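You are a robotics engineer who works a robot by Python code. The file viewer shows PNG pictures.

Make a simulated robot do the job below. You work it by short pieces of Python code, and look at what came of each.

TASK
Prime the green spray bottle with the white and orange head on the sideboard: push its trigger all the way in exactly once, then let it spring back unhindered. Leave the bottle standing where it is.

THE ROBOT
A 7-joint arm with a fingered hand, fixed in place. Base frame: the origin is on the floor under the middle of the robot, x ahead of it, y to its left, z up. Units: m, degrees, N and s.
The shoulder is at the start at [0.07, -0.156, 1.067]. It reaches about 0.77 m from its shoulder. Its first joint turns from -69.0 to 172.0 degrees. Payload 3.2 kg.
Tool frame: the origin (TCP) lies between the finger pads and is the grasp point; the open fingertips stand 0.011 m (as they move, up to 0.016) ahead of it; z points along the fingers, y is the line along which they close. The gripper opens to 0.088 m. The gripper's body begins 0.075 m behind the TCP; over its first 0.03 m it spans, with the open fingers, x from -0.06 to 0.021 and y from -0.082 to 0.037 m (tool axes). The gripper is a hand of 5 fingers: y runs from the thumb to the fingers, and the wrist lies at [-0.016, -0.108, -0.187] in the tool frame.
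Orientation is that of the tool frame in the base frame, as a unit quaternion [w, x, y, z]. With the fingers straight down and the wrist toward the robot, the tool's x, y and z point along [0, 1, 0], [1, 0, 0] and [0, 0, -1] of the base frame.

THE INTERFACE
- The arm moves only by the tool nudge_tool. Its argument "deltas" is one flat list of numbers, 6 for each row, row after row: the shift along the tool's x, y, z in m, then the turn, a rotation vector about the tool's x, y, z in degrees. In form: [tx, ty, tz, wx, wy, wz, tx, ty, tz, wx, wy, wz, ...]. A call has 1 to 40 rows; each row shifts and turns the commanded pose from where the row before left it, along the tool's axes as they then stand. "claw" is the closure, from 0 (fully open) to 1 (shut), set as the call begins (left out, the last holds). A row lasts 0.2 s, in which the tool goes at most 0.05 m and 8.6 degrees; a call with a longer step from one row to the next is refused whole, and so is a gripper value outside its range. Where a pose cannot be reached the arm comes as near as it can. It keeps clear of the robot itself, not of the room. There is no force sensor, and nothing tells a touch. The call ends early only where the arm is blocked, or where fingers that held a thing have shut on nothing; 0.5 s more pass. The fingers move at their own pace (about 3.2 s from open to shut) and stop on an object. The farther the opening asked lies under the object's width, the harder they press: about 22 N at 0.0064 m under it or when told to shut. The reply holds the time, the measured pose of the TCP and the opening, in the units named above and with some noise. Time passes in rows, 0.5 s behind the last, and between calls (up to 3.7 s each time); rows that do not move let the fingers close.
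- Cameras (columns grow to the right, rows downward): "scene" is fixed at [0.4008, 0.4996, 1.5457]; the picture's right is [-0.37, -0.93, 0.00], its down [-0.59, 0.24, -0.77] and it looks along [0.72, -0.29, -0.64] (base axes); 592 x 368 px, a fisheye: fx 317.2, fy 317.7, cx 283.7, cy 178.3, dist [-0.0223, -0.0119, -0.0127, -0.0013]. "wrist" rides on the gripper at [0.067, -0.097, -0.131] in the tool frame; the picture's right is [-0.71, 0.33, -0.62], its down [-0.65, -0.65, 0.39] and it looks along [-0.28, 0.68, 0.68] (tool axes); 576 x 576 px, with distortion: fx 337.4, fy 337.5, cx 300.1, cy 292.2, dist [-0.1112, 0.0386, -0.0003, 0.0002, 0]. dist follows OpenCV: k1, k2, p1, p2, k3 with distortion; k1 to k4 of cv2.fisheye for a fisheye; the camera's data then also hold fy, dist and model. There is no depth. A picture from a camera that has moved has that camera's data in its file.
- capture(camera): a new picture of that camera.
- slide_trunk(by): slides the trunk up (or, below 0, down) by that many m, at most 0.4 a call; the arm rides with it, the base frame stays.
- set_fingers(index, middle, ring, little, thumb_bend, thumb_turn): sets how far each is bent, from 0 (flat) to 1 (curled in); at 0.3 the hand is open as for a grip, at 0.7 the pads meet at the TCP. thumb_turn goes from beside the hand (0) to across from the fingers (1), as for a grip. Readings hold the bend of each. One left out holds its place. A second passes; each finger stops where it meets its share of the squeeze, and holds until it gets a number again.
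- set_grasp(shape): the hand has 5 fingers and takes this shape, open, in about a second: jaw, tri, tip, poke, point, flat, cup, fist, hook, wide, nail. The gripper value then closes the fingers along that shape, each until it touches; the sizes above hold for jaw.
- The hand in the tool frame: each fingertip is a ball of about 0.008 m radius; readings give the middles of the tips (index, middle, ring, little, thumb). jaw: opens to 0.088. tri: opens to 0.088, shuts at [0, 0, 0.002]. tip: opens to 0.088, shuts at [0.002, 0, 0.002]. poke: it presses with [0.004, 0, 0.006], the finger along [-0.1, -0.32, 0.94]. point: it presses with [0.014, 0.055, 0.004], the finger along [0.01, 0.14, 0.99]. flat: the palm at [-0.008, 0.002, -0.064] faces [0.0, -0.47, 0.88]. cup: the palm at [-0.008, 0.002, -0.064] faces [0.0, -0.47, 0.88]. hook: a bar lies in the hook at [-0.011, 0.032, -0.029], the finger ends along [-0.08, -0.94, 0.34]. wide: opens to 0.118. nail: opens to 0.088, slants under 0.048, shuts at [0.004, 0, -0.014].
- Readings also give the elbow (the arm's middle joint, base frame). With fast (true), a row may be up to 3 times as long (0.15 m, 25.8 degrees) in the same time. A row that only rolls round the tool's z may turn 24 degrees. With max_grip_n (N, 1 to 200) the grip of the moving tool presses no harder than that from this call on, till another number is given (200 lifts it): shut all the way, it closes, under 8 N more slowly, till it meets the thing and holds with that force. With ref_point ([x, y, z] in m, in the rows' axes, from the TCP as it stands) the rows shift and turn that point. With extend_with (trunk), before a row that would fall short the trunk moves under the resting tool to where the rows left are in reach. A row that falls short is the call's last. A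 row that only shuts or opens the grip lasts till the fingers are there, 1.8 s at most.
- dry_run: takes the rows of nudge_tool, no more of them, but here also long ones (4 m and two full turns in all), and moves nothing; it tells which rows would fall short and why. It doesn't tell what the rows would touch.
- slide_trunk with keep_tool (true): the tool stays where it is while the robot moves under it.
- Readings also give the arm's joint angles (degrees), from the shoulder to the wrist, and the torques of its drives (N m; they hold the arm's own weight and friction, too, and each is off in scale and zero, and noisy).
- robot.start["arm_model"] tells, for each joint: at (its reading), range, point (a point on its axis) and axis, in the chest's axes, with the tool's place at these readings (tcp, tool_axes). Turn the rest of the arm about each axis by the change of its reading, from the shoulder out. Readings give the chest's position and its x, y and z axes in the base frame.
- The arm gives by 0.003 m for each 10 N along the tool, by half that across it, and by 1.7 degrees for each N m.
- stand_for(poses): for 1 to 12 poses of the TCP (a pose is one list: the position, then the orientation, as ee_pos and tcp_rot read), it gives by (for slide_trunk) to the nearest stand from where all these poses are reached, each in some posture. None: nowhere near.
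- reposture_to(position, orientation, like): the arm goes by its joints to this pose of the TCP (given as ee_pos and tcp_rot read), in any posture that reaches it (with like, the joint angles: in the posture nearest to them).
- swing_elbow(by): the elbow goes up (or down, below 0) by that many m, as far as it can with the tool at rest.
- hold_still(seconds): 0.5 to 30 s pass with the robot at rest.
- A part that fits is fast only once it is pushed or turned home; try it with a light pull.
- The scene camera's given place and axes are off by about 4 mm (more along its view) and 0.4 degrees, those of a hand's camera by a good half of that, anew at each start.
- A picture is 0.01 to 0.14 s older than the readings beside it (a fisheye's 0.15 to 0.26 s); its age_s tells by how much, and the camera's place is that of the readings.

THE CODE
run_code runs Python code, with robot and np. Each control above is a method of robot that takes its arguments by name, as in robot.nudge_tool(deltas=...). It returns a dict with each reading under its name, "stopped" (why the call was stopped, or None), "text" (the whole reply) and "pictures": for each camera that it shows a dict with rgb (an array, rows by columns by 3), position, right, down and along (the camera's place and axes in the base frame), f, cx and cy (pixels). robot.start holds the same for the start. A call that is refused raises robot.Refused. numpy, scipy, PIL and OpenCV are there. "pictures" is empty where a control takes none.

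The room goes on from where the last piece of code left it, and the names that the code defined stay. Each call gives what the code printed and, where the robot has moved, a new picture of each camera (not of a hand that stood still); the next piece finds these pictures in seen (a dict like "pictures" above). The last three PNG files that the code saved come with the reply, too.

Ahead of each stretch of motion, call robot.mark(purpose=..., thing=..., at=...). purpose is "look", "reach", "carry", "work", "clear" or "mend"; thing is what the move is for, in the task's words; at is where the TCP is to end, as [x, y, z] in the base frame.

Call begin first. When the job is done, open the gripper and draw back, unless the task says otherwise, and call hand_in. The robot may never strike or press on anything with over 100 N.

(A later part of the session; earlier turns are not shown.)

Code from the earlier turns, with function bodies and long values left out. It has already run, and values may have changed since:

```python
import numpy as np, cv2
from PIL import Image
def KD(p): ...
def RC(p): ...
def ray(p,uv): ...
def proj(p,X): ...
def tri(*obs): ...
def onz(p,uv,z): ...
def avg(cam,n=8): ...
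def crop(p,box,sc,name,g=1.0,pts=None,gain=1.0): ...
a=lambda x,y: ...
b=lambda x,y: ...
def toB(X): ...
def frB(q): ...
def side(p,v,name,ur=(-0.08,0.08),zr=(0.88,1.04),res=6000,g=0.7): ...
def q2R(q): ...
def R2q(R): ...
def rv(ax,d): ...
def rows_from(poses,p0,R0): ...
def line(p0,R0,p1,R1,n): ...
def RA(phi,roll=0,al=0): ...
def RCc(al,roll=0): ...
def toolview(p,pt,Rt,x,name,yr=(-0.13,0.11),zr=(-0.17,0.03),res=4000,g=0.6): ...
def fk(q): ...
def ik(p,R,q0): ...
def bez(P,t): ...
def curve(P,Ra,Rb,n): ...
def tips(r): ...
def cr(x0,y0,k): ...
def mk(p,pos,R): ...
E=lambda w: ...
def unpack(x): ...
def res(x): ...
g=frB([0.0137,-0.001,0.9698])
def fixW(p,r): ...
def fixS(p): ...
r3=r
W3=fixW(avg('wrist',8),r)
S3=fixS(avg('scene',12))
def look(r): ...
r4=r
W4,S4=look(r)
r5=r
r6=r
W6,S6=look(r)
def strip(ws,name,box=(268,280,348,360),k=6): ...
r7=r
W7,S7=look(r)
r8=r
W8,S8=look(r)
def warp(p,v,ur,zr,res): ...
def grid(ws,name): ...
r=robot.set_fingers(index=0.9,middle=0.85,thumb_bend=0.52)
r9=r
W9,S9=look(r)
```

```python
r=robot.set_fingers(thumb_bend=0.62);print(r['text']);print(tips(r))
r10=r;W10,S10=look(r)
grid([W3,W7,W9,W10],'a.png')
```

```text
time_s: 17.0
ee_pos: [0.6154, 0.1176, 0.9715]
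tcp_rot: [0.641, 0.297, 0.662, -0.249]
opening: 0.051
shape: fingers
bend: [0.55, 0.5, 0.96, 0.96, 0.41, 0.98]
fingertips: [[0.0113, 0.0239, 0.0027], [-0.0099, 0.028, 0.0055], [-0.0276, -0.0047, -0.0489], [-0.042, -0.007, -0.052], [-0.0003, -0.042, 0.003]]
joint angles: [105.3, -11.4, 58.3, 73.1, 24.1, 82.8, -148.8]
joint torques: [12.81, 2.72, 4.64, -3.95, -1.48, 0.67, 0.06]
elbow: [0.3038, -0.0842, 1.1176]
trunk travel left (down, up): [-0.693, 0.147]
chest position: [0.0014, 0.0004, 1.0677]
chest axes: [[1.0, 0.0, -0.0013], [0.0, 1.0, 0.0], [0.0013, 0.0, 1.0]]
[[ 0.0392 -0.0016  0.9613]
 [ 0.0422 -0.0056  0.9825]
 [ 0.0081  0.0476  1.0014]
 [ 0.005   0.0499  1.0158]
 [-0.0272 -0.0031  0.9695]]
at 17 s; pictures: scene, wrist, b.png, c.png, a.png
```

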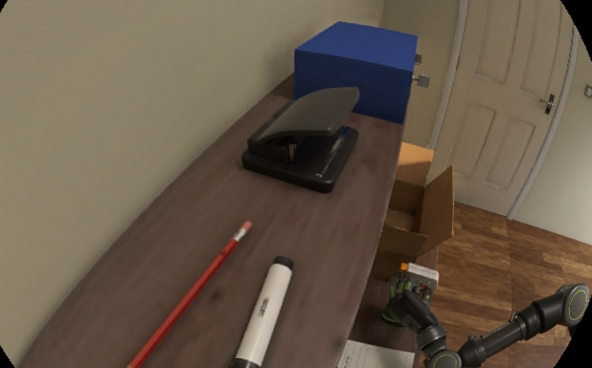

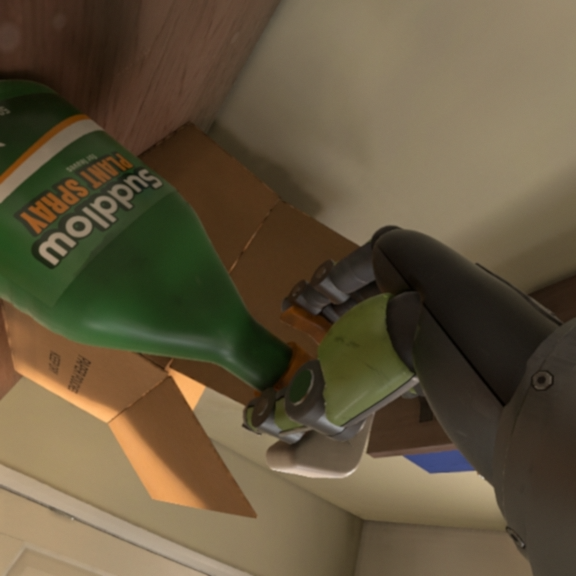

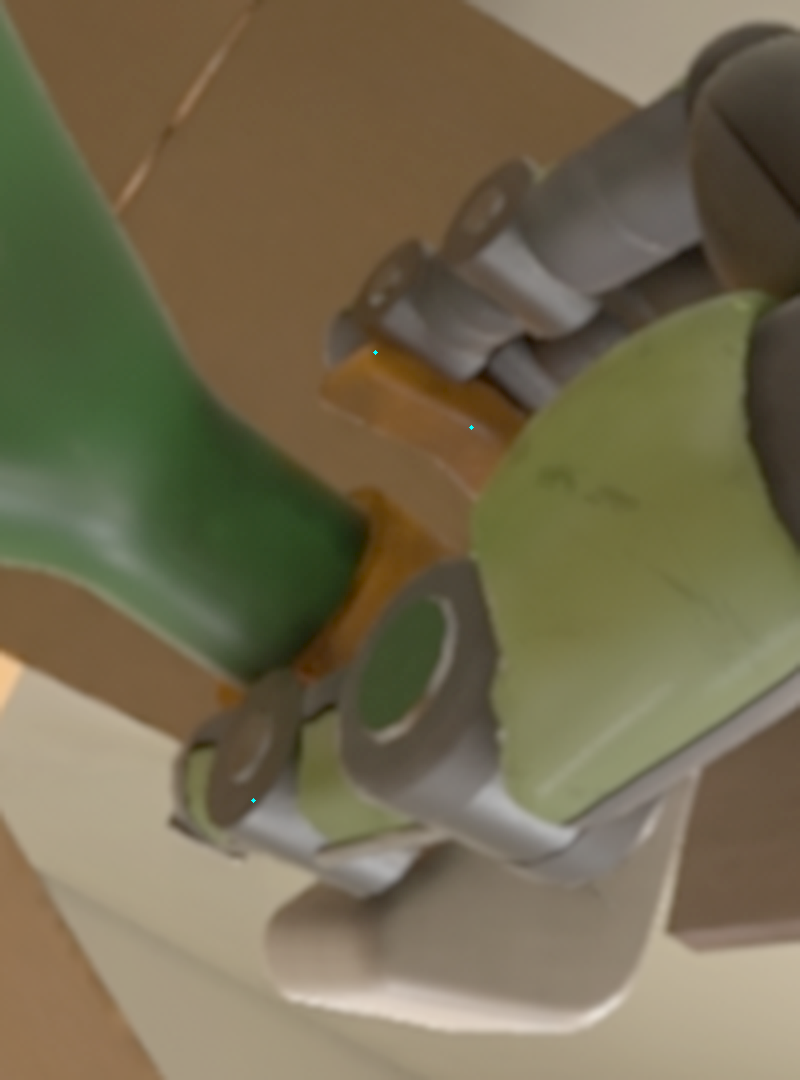

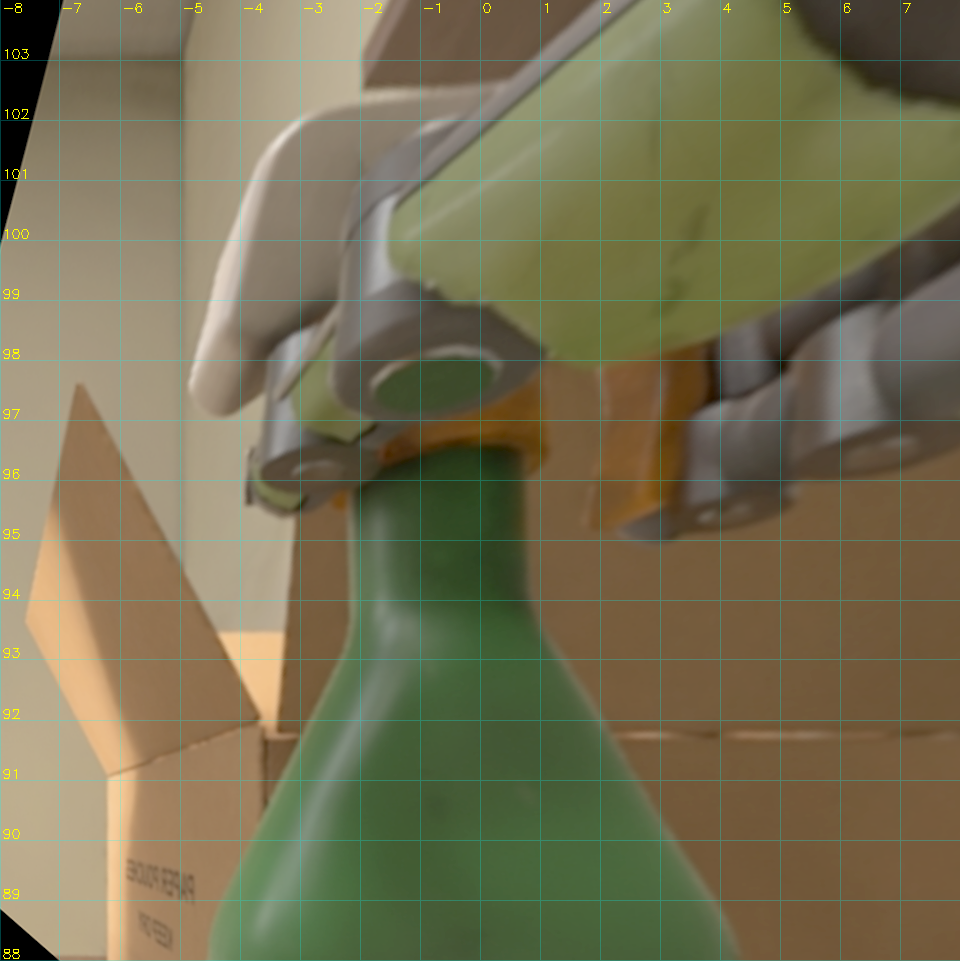

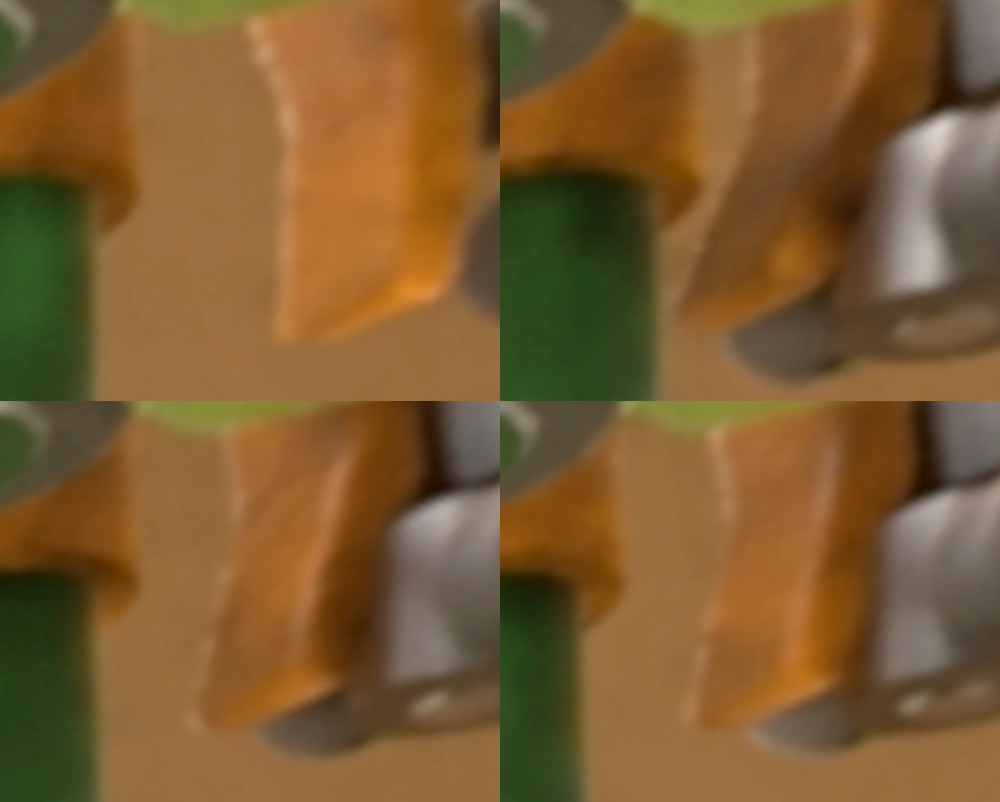

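```python
def grid2(ws,name,box,k,nc=4):
    ims=[]
    for n,w in ws:
        im=(np.clip((cv2.resize(w['rgb'][box[1]:box[3],box[0]:box[2]],None,fx=k,fy=k,interpolation=cv2.INTER_CUBIC)/255.)**0.7*1.3,0,1)*255).astype(np.uint8).copy()
        cv2.putText(im,n,(5,20),0,0.7,(255,255,0),2);ims.append(im)
    Image.fromarray(np.vstack([np.hstack(ims[i:i+nc]) for i in range(0,len(ims),nc)])).save(name)
ws=[('4',W4),('6',W6),('7',W7),('8',W8),('9',W9),('10',W10)]
grid2(ws,'a.png',(235,340,345,455),4,3);grid2(ws,'b.png',(270,230,400,345),3.5,3)
crop(S10,(370,250,450,330),12,'c.png',0.6,pts=frB(tips(r)))
for rr in(r3,r4,r5,r6,r7,r8,r9,r10): print(rr['time_s'],rr['opening'],rr['bend'],rr['joint torques'])
```

```text
8.9 0.0747 [0.38, 0.37, 0.96, 0.96, 0.36, 0.98] [12.17, 2.95, 4.4, -3.39, -0.99, 0.54, 0.08]
10.2 0.0652 [0.43, 0.42, 0.96, 0.96, 0.4, 0.98] [12.03, 2.98, 4.22, -3.23, -1.07, 0.5, 0.07]
11.5 0.0476 [0.58, 0.5, 0.96, 0.96, 0.43, 0.99] [11.63, 1.99, 4.19, -4.05, -1.11, 0.43, 0.09]
12.5 0.0478 [0.58, 0.5, 0.96, 0.96, 0.43, 0.99] [12.14, 2.43, 4.44, -3.75, -1.25, 0.44, 0.12]
13.4 0.0425 [0.58, 0.48, 0.96, 0.96, 0.53, 0.99] [12.63, 2.87, 4.61, -3.72, -1.3, 0.35, 0.15]
14.6 0.0538 [0.52, 0.47, 0.96, 0.96, 0.44, 0.99] [12.27, 2.36, 4.42, -3.97, -1.11, 0.34, 0.07]
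16.2 0.05 [0.55, 0.49, 0.96, 0.96, 0.4, 0.99] [13.8, 2.11, 5.03, -4.51, -1.63, 0.6, 0.06]
17.0 0.051 [0.55, 0.5, 0.96, 0.96, 0.41, 0.98] [12.81, 2.72, 4.64, -3.95, -1.48, 0.67, 0.06]
at 17 s; pictures: a.png, b.png, c.png
```

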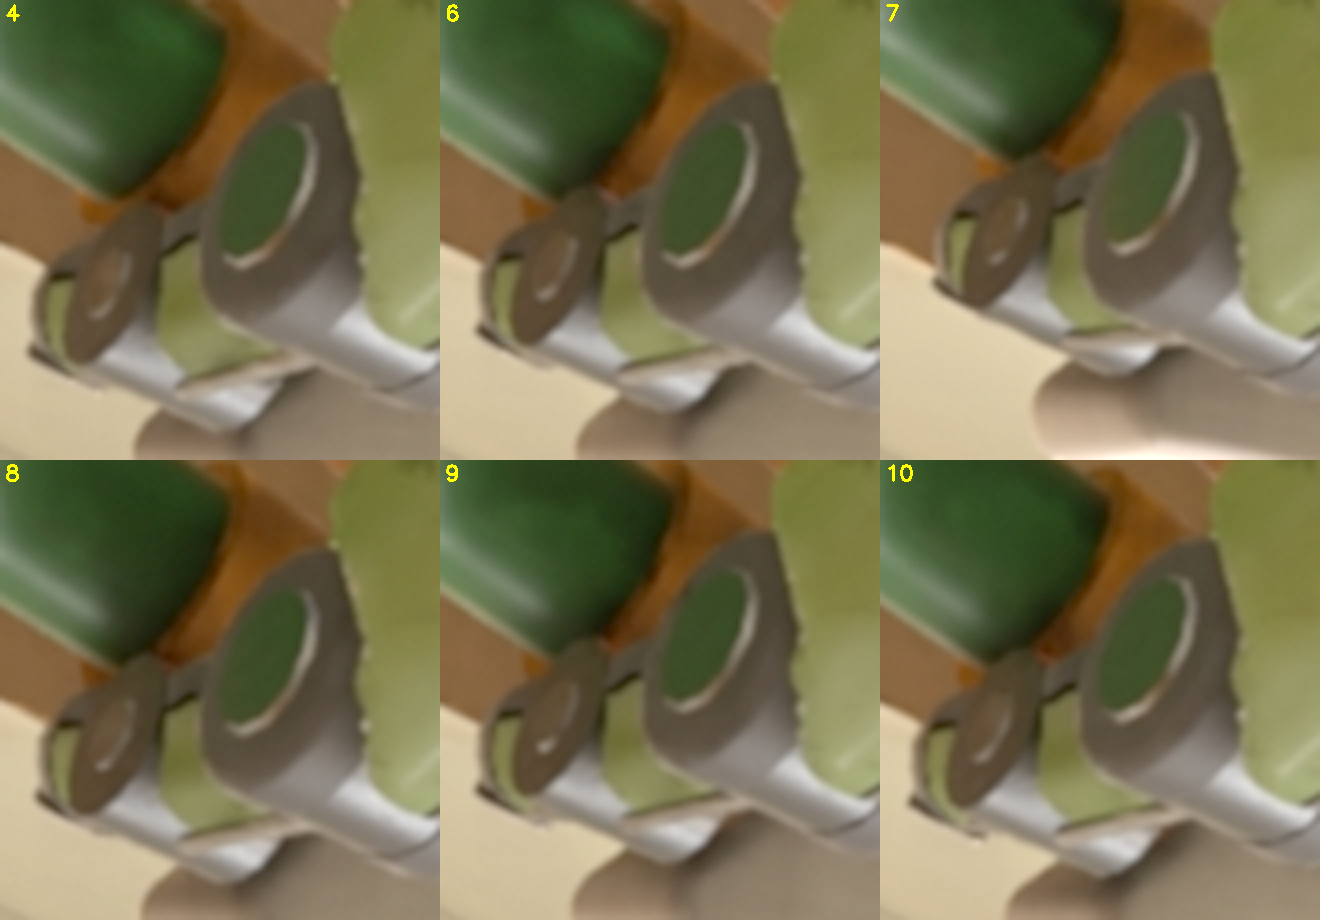

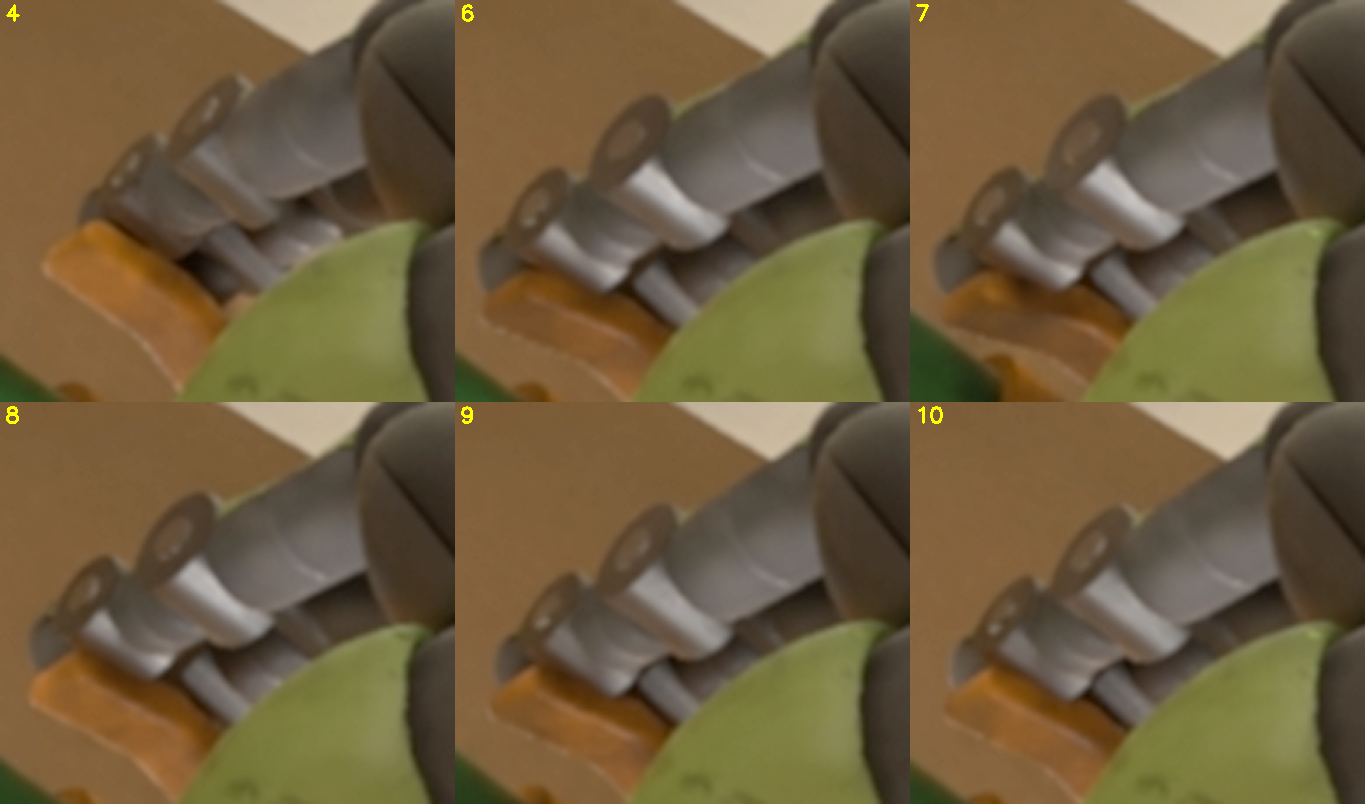

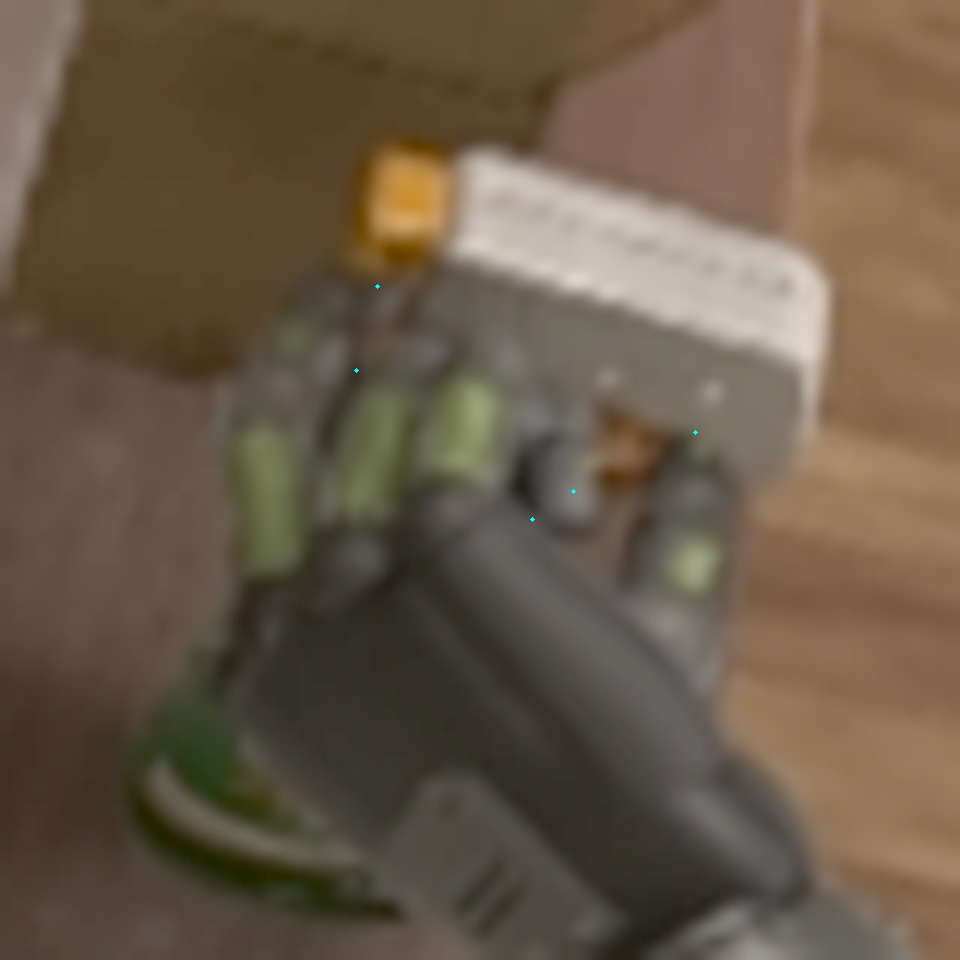

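```python
robot.mark(purpose='mend',thing='trigger of the green spray bottle',at=[float(x) for x in g])
r=robot.set_fingers(thumb_bend=0.48);print(r['text']);print(tips(r))
r11=r;W11,S11=look(r)
grid([W3,W7,W10,W11],'a.png')
```

```text
time_s: 17.9
ee_pos: [0.6154, 0.1176, 0.9715]
tcp_rot: [0.641, 0.297, 0.662, -0.249]
opening: 0.051
shape: fingers
bend: [0.55, 0.5, 0.96, 0.96, 0.43, 0.98]
fingertips: [[0.0113, 0.0239, 0.0027], [-0.0099, 0.028, 0.0055], [-0.0276, -0.0047, -0.0489], [-0.042, -0.007, -0.052], [-0.0003, -0.042, 0.003]]
joint angles: [105.3, -11.4, 58.3, 73.2, 24.1, 82.8, -148.7]
joint torques: [12.88, 2.72, 4.83, -4.1, -1.4, 0.72, 0.05]
elbow: [0.3038, -0.0842, 1.1176]
trunk travel left (down, up): [-0.693, 0.147]
chest position: [0.0014, 0.0004, 1.0677]
chest axes: [[1.0, 0.0, -0.0013], [0.0, 1.0, 0.0], [0.0013, 0.0, 1.0]]
[[ 0.0392 -0.0016  0.9613]
 [ 0.0422 -0.0056  0.9825]
 [ 0.0081  0.0476  1.0014]
 [ 0.005   0.0499  1.0158]
 [-0.0272 -0.0031  0.9695]]
at 18 s; pictures: scene, wrist, b.png, c.png, a.png
```

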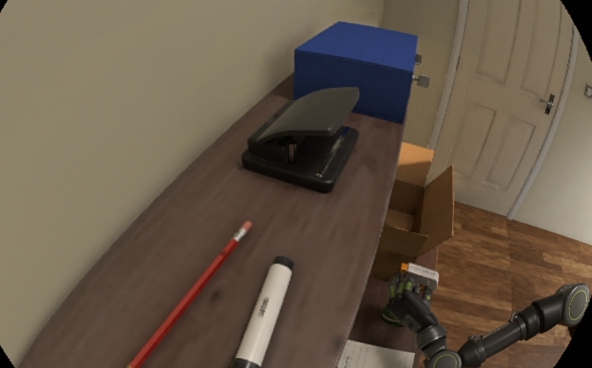

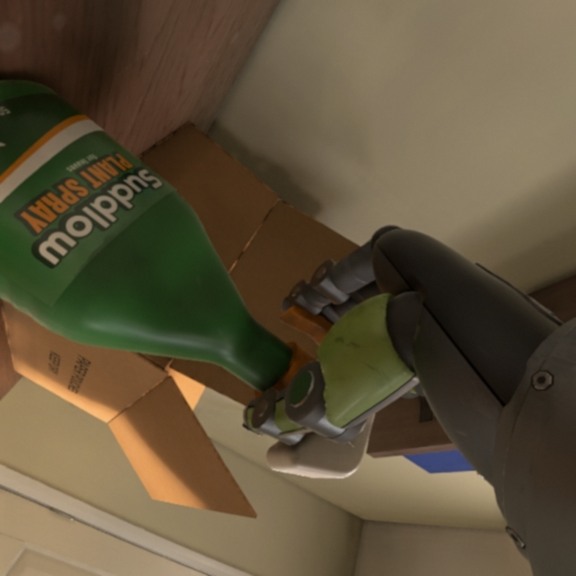

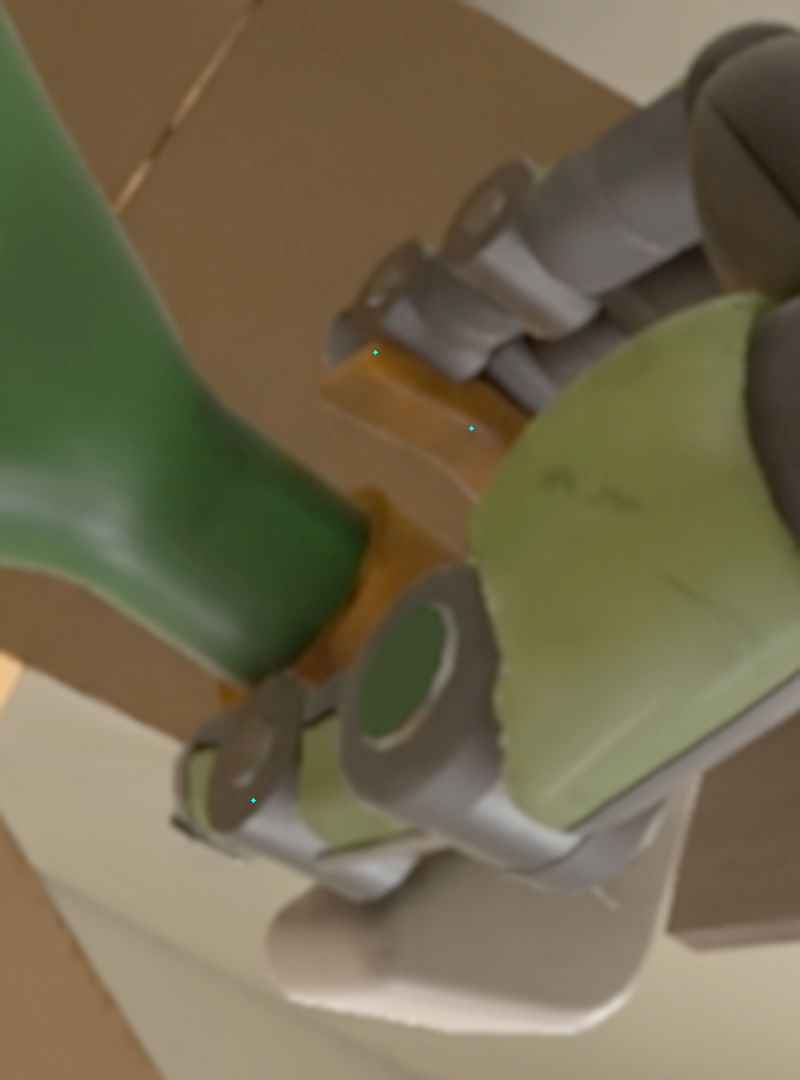

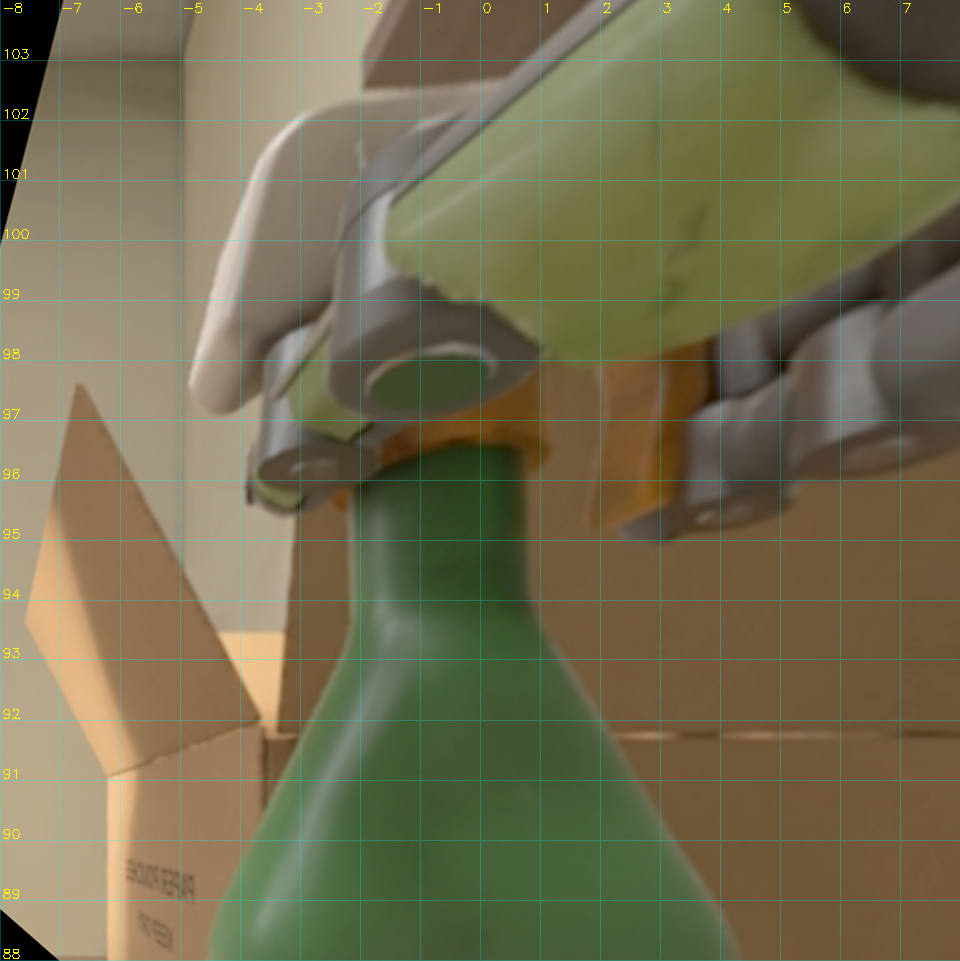

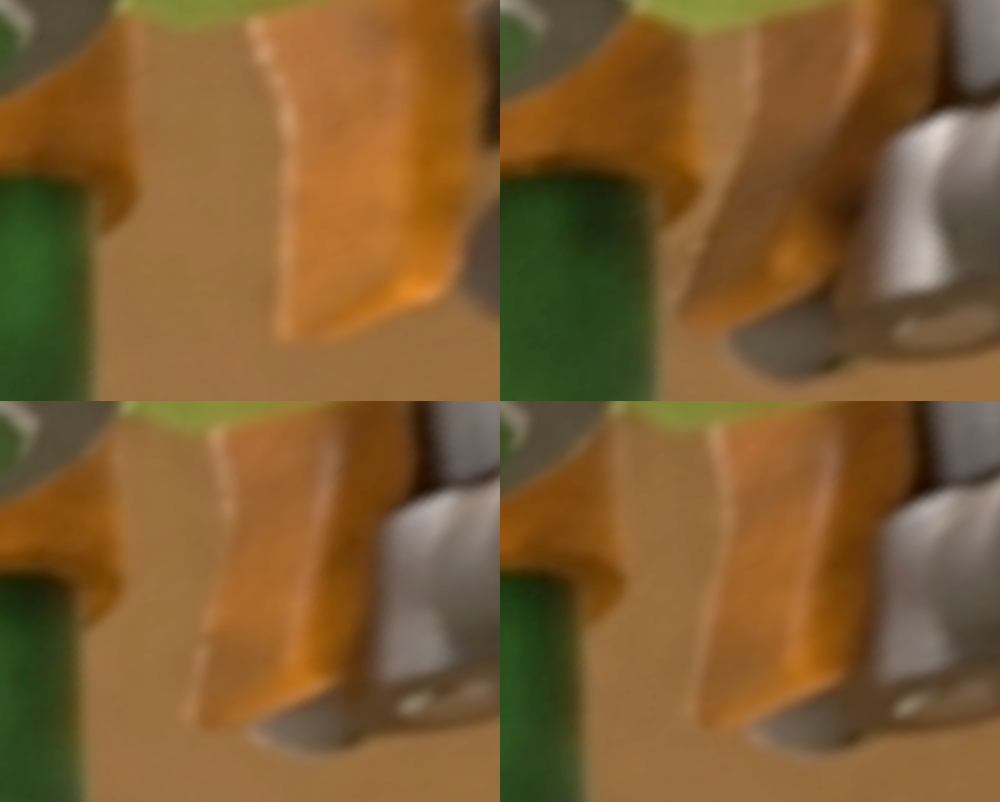

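```python
r=robot.set_fingers(index=1.0);print(r['text']);print(tips(r))
r12=r;W12,S12=look(r)
grid([W3,W7,W11,W12],'a.png')
```

```text
time_s: 18.8
ee_pos: [0.6154, 0.1175, 0.9711]
tcp_rot: [0.641, 0.297, 0.662, -0.249]
opening: 0.0466
shape: fingers
bend: [0.59, 0.53, 0.96, 0.96, 0.44, 0.99]
fingertips: [[0.0096, 0.0189, 0.0027], [-0.0104, 0.0251, 0.0052], [-0.0276, -0.0047, -0.0489], [-0.042, -0.007, -0.052], [0.0001, -0.0422, 0.0021]]
joint angles: [105.3, -11.4, 58.3, 73.1, 24.1, 82.8, -148.8]
joint torques: [13.75, 2.88, 4.78, -4.11, -1.59, 0.67, 0.03]
elbow: [0.3038, -0.0842, 1.1176]
trunk travel left (down, up): [-0.693, 0.147]
chest position: [0.0015, 0.0001, 1.0694]
chest axes: [[1.0, 0.0, -0.0014], [0.0, 1.0, 0.0001], [0.0014, -0.0001, 1.0]]
[[ 0.034  -0.0018  0.9623]
 [ 0.0392 -0.0054  0.9825]
 [ 0.008   0.0475  1.001 ]
 [ 0.005   0.0498  1.0154]
 [-0.0275 -0.0022  0.9687]]
at 19 s; pictures: scene, wrist, b.png, c.png, a.png
```

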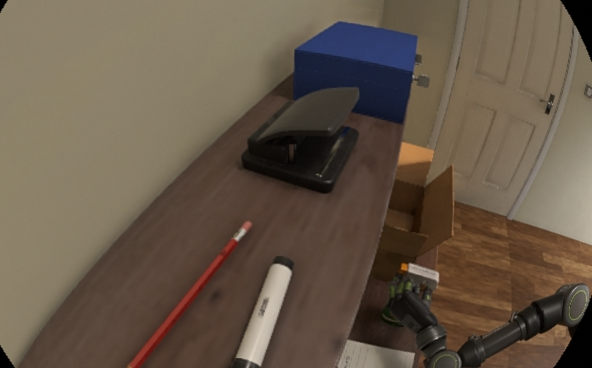

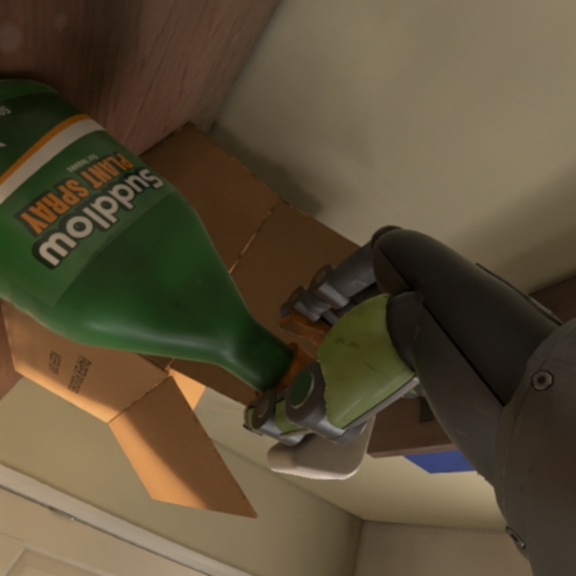

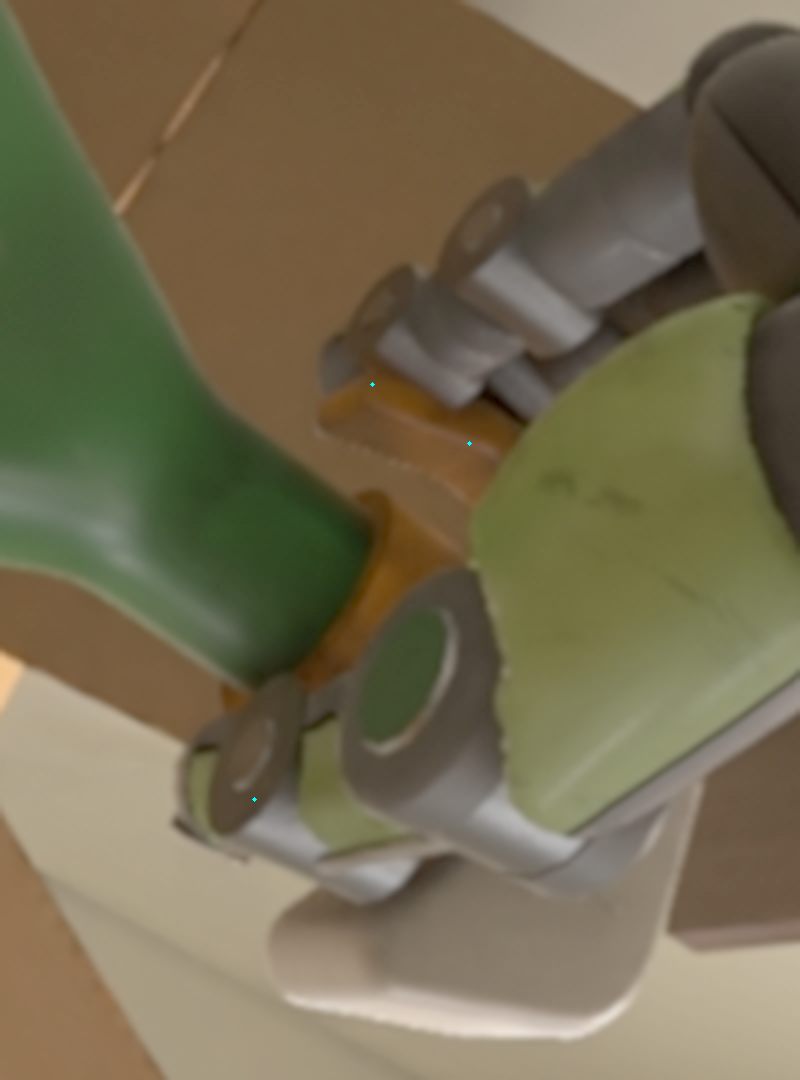

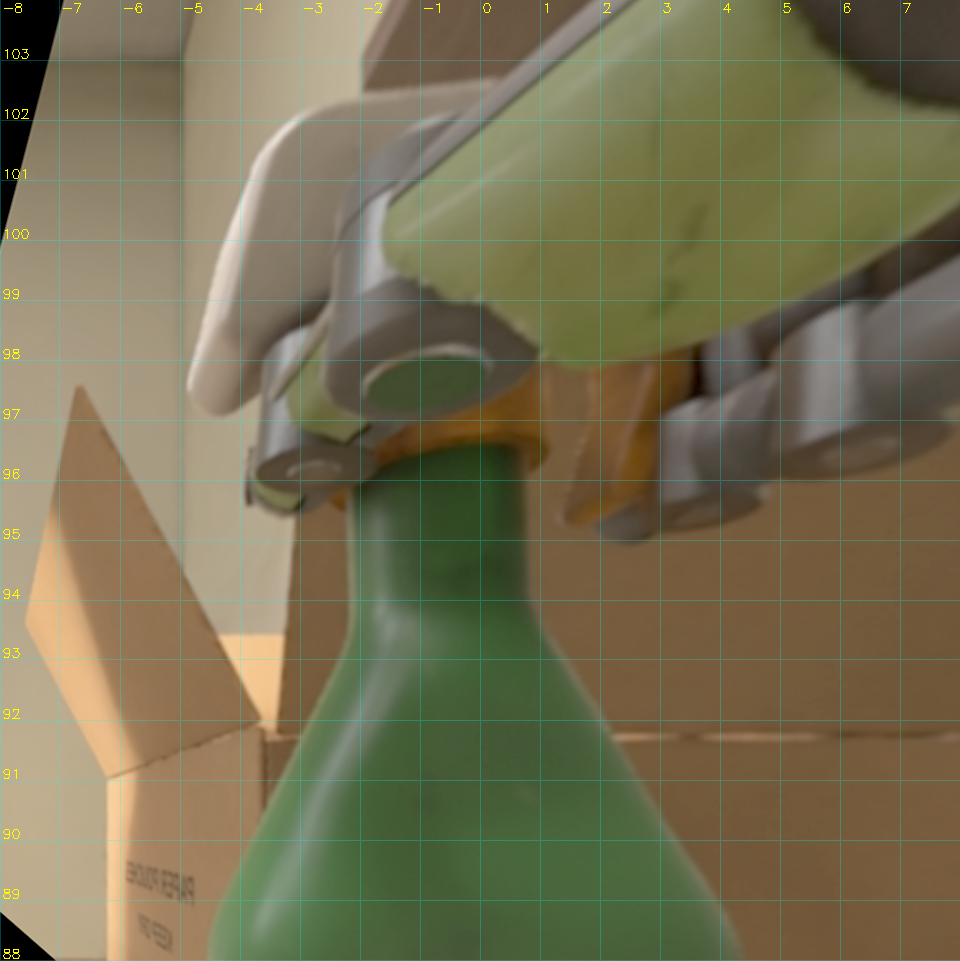

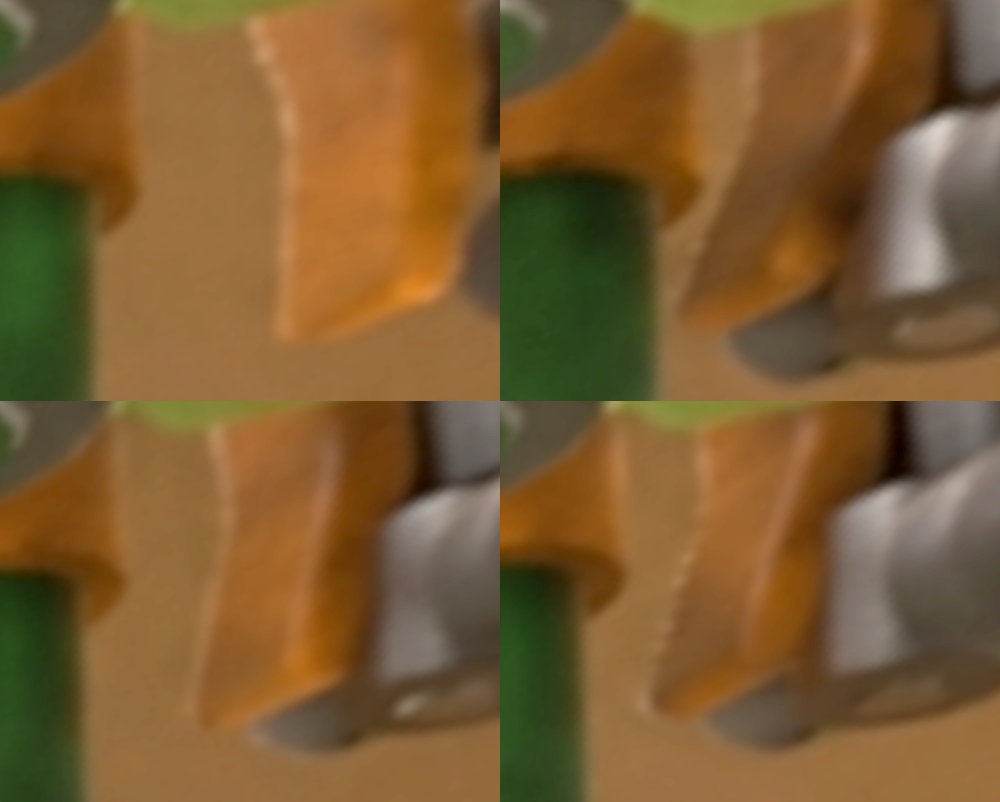

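```python
robot.mark(purpose='work',thing='trigger of the green spray bottle',at=[float(x) for x in g])
r=robot.set_fingers(index=1.0);print(r['text']);print(tips(r))
r13=r;W13,S13=look(r)
grid([W3,W7,W12,W13],'a.png')
```

```text
time_s: 19.7
ee_pos: [0.6155, 0.1176, 0.9712]
tcp_rot: [0.641, 0.297, 0.662, -0.249]
opening: 0.0435
shape: fingers
bend: [0.62, 0.54, 0.96, 0.96, 0.45, 0.98]
fingertips: [[0.0108, 0.0153, 0.0022], [-0.0092, 0.023, 0.0049], [-0.0276, -0.0047, -0.0489], [-0.042, -0.007, -0.052], [0.0, -0.0409, 0.0016]]
joint angles: [105.3, -11.4, 58.3, 73.2, 24.0, 82.8, -148.7]
joint torques: [13.49, 2.88, 4.8, -4.2, -1.59, 0.73, 0.03]
elbow: [0.3038, -0.0842, 1.1176]
trunk travel left (down, up): [-0.693, 0.147]
chest position: [0.0015, 0.0002, 1.0695]
chest axes: [[1.0, 0.0, -0.0014], [0.0, 1.0, 0.0], [0.0014, 0.0, 1.0]]
[[ 0.0306 -0.0013  0.9611]
 [ 0.0373 -0.005   0.9813]
 [ 0.0082  0.0475  1.0011]
 [ 0.0051  0.0498  1.0155]
 [-0.0261 -0.0017  0.969 ]]
at 20 s; pictures: scene, wrist, b.png, c.png, a.png
```

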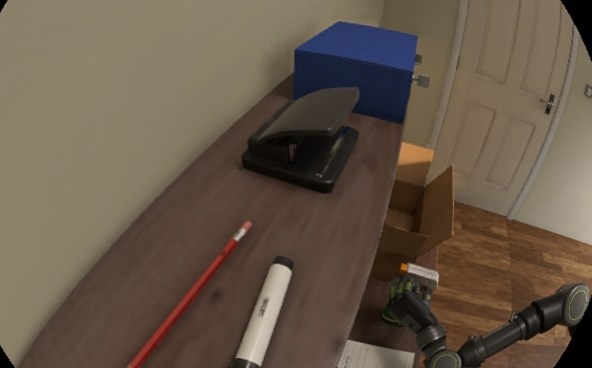

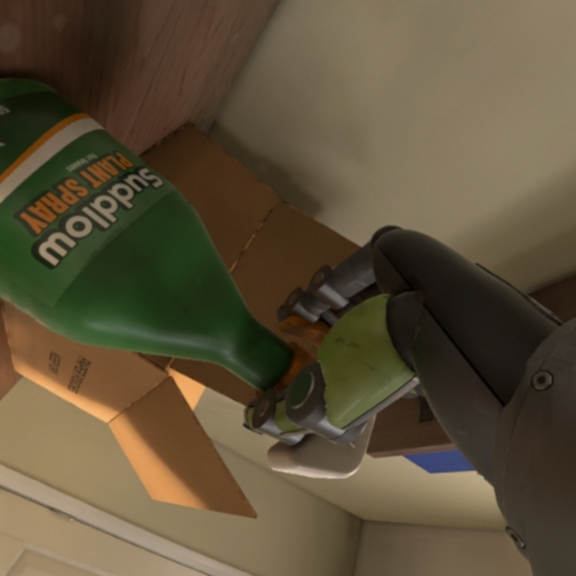

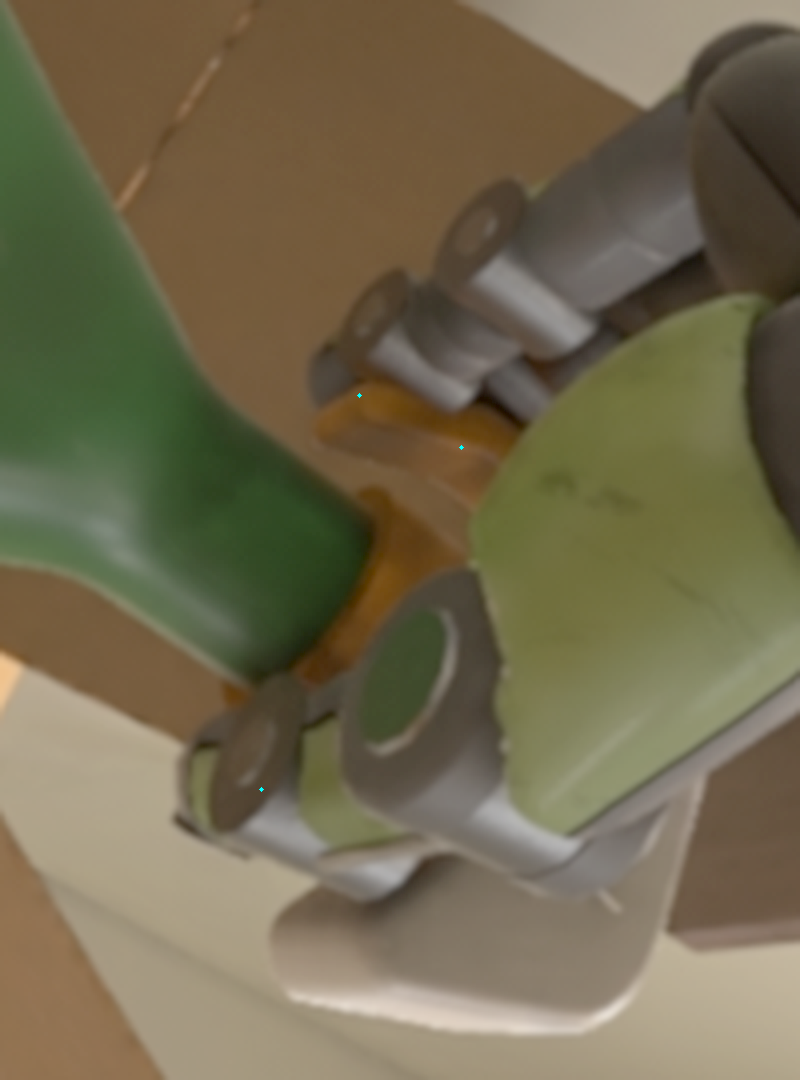

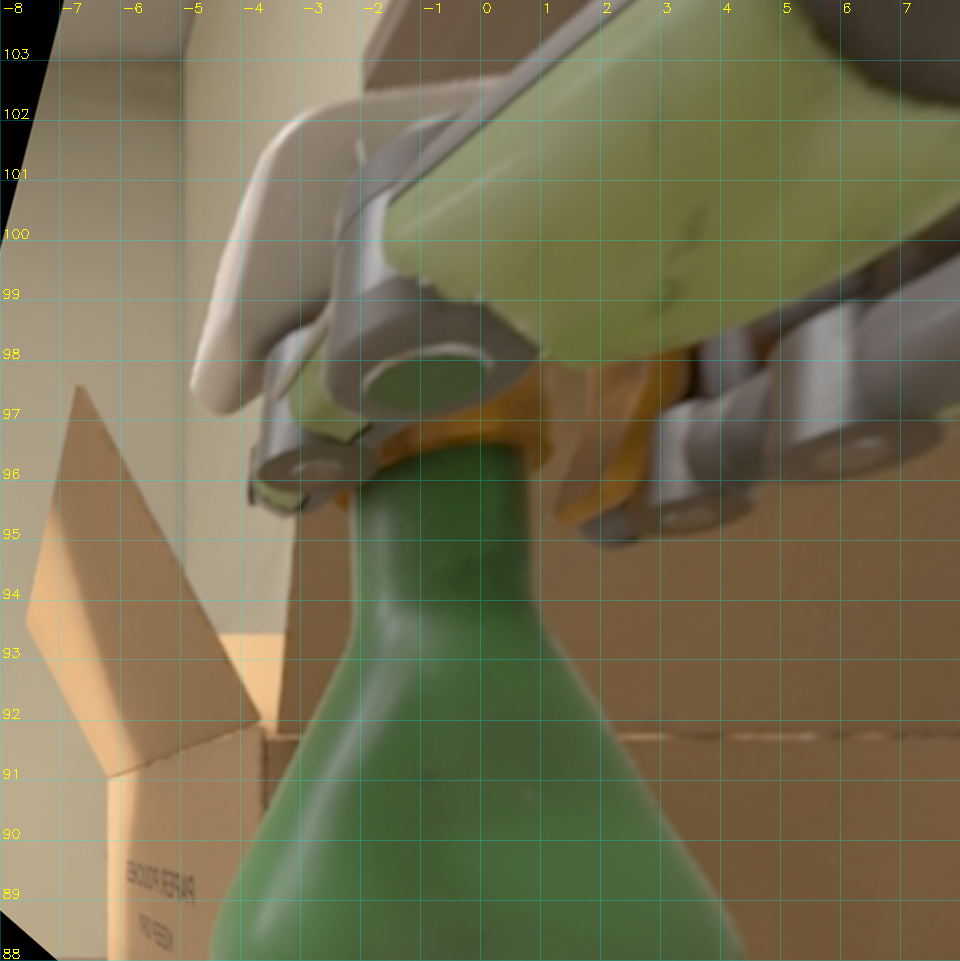

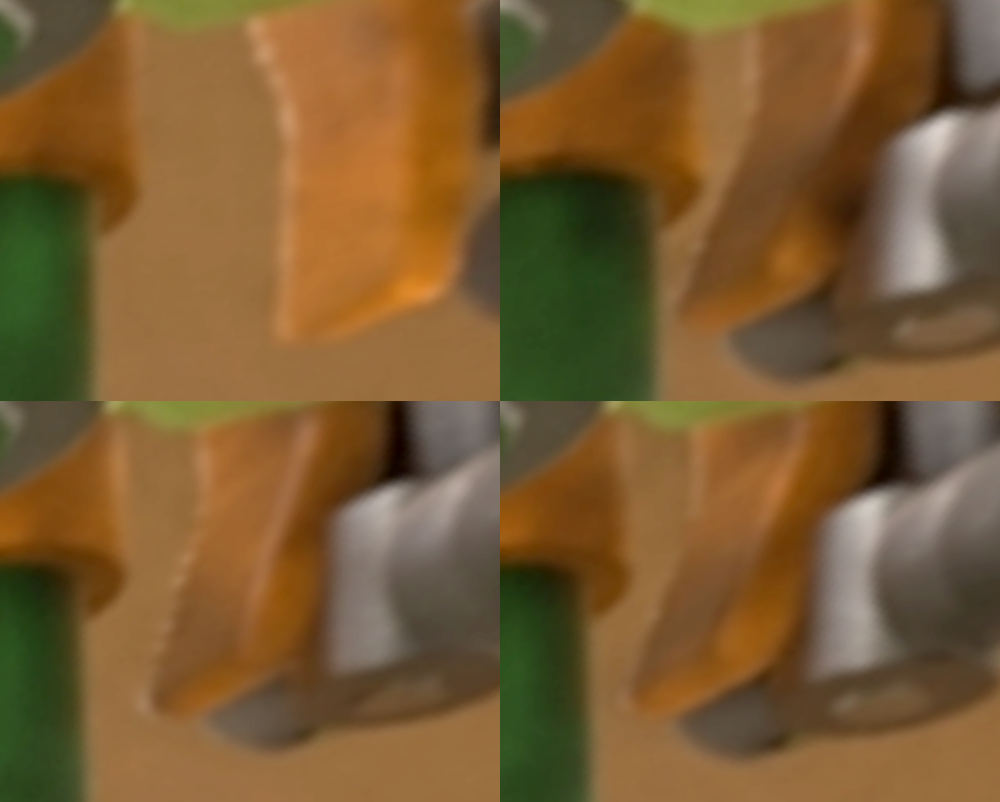

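```python
r=robot.set_fingers(index=1.0);print(r['text']);print(tips(r))
r14=r;W14,S14=look(r)
grid([W3,W7,W13,W14],'a.png')
```

```text
time_s: 20.6
ee_pos: [0.6155, 0.1175, 0.9712]
tcp_rot: [0.641, 0.297, 0.662, -0.249]
opening: 0.0426
shape: fingers
bend: [0.62, 0.54, 0.96, 0.96, 0.46, 0.98]
fingertips: [[0.0108, 0.0153, 0.0022], [-0.0092, 0.023, 0.0049], [-0.0276, -0.0047, -0.0489], [-0.042, -0.007, -0.052], [0.0, -0.0409, 0.0016]]
joint angles: [105.3, -11.4, 58.3, 73.1, 24.1, 82.8, -148.7]
joint torques: [13.22, 2.47, 4.64, -4.45, -1.64, 0.76, 0.02]
elbow: [0.3038, -0.0842, 1.1176]
trunk travel left (down, up): [-0.693, 0.147]
chest position: [0.0015, 0.0002, 1.0695]
chest axes: [[1.0, 0.0, -0.0015], [0.0, 1.0, 0.0], [0.0015, 0.0, 1.0]]
[[ 0.0306 -0.0014  0.9611]
 [ 0.0373 -0.0051  0.9813]
 [ 0.0081  0.0474  1.0011]
 [ 0.005   0.0497  1.0155]
 [-0.0261 -0.0018  0.969 ]]
at 21 s; pictures: scene, wrist, b.png, c.png, a.png
```

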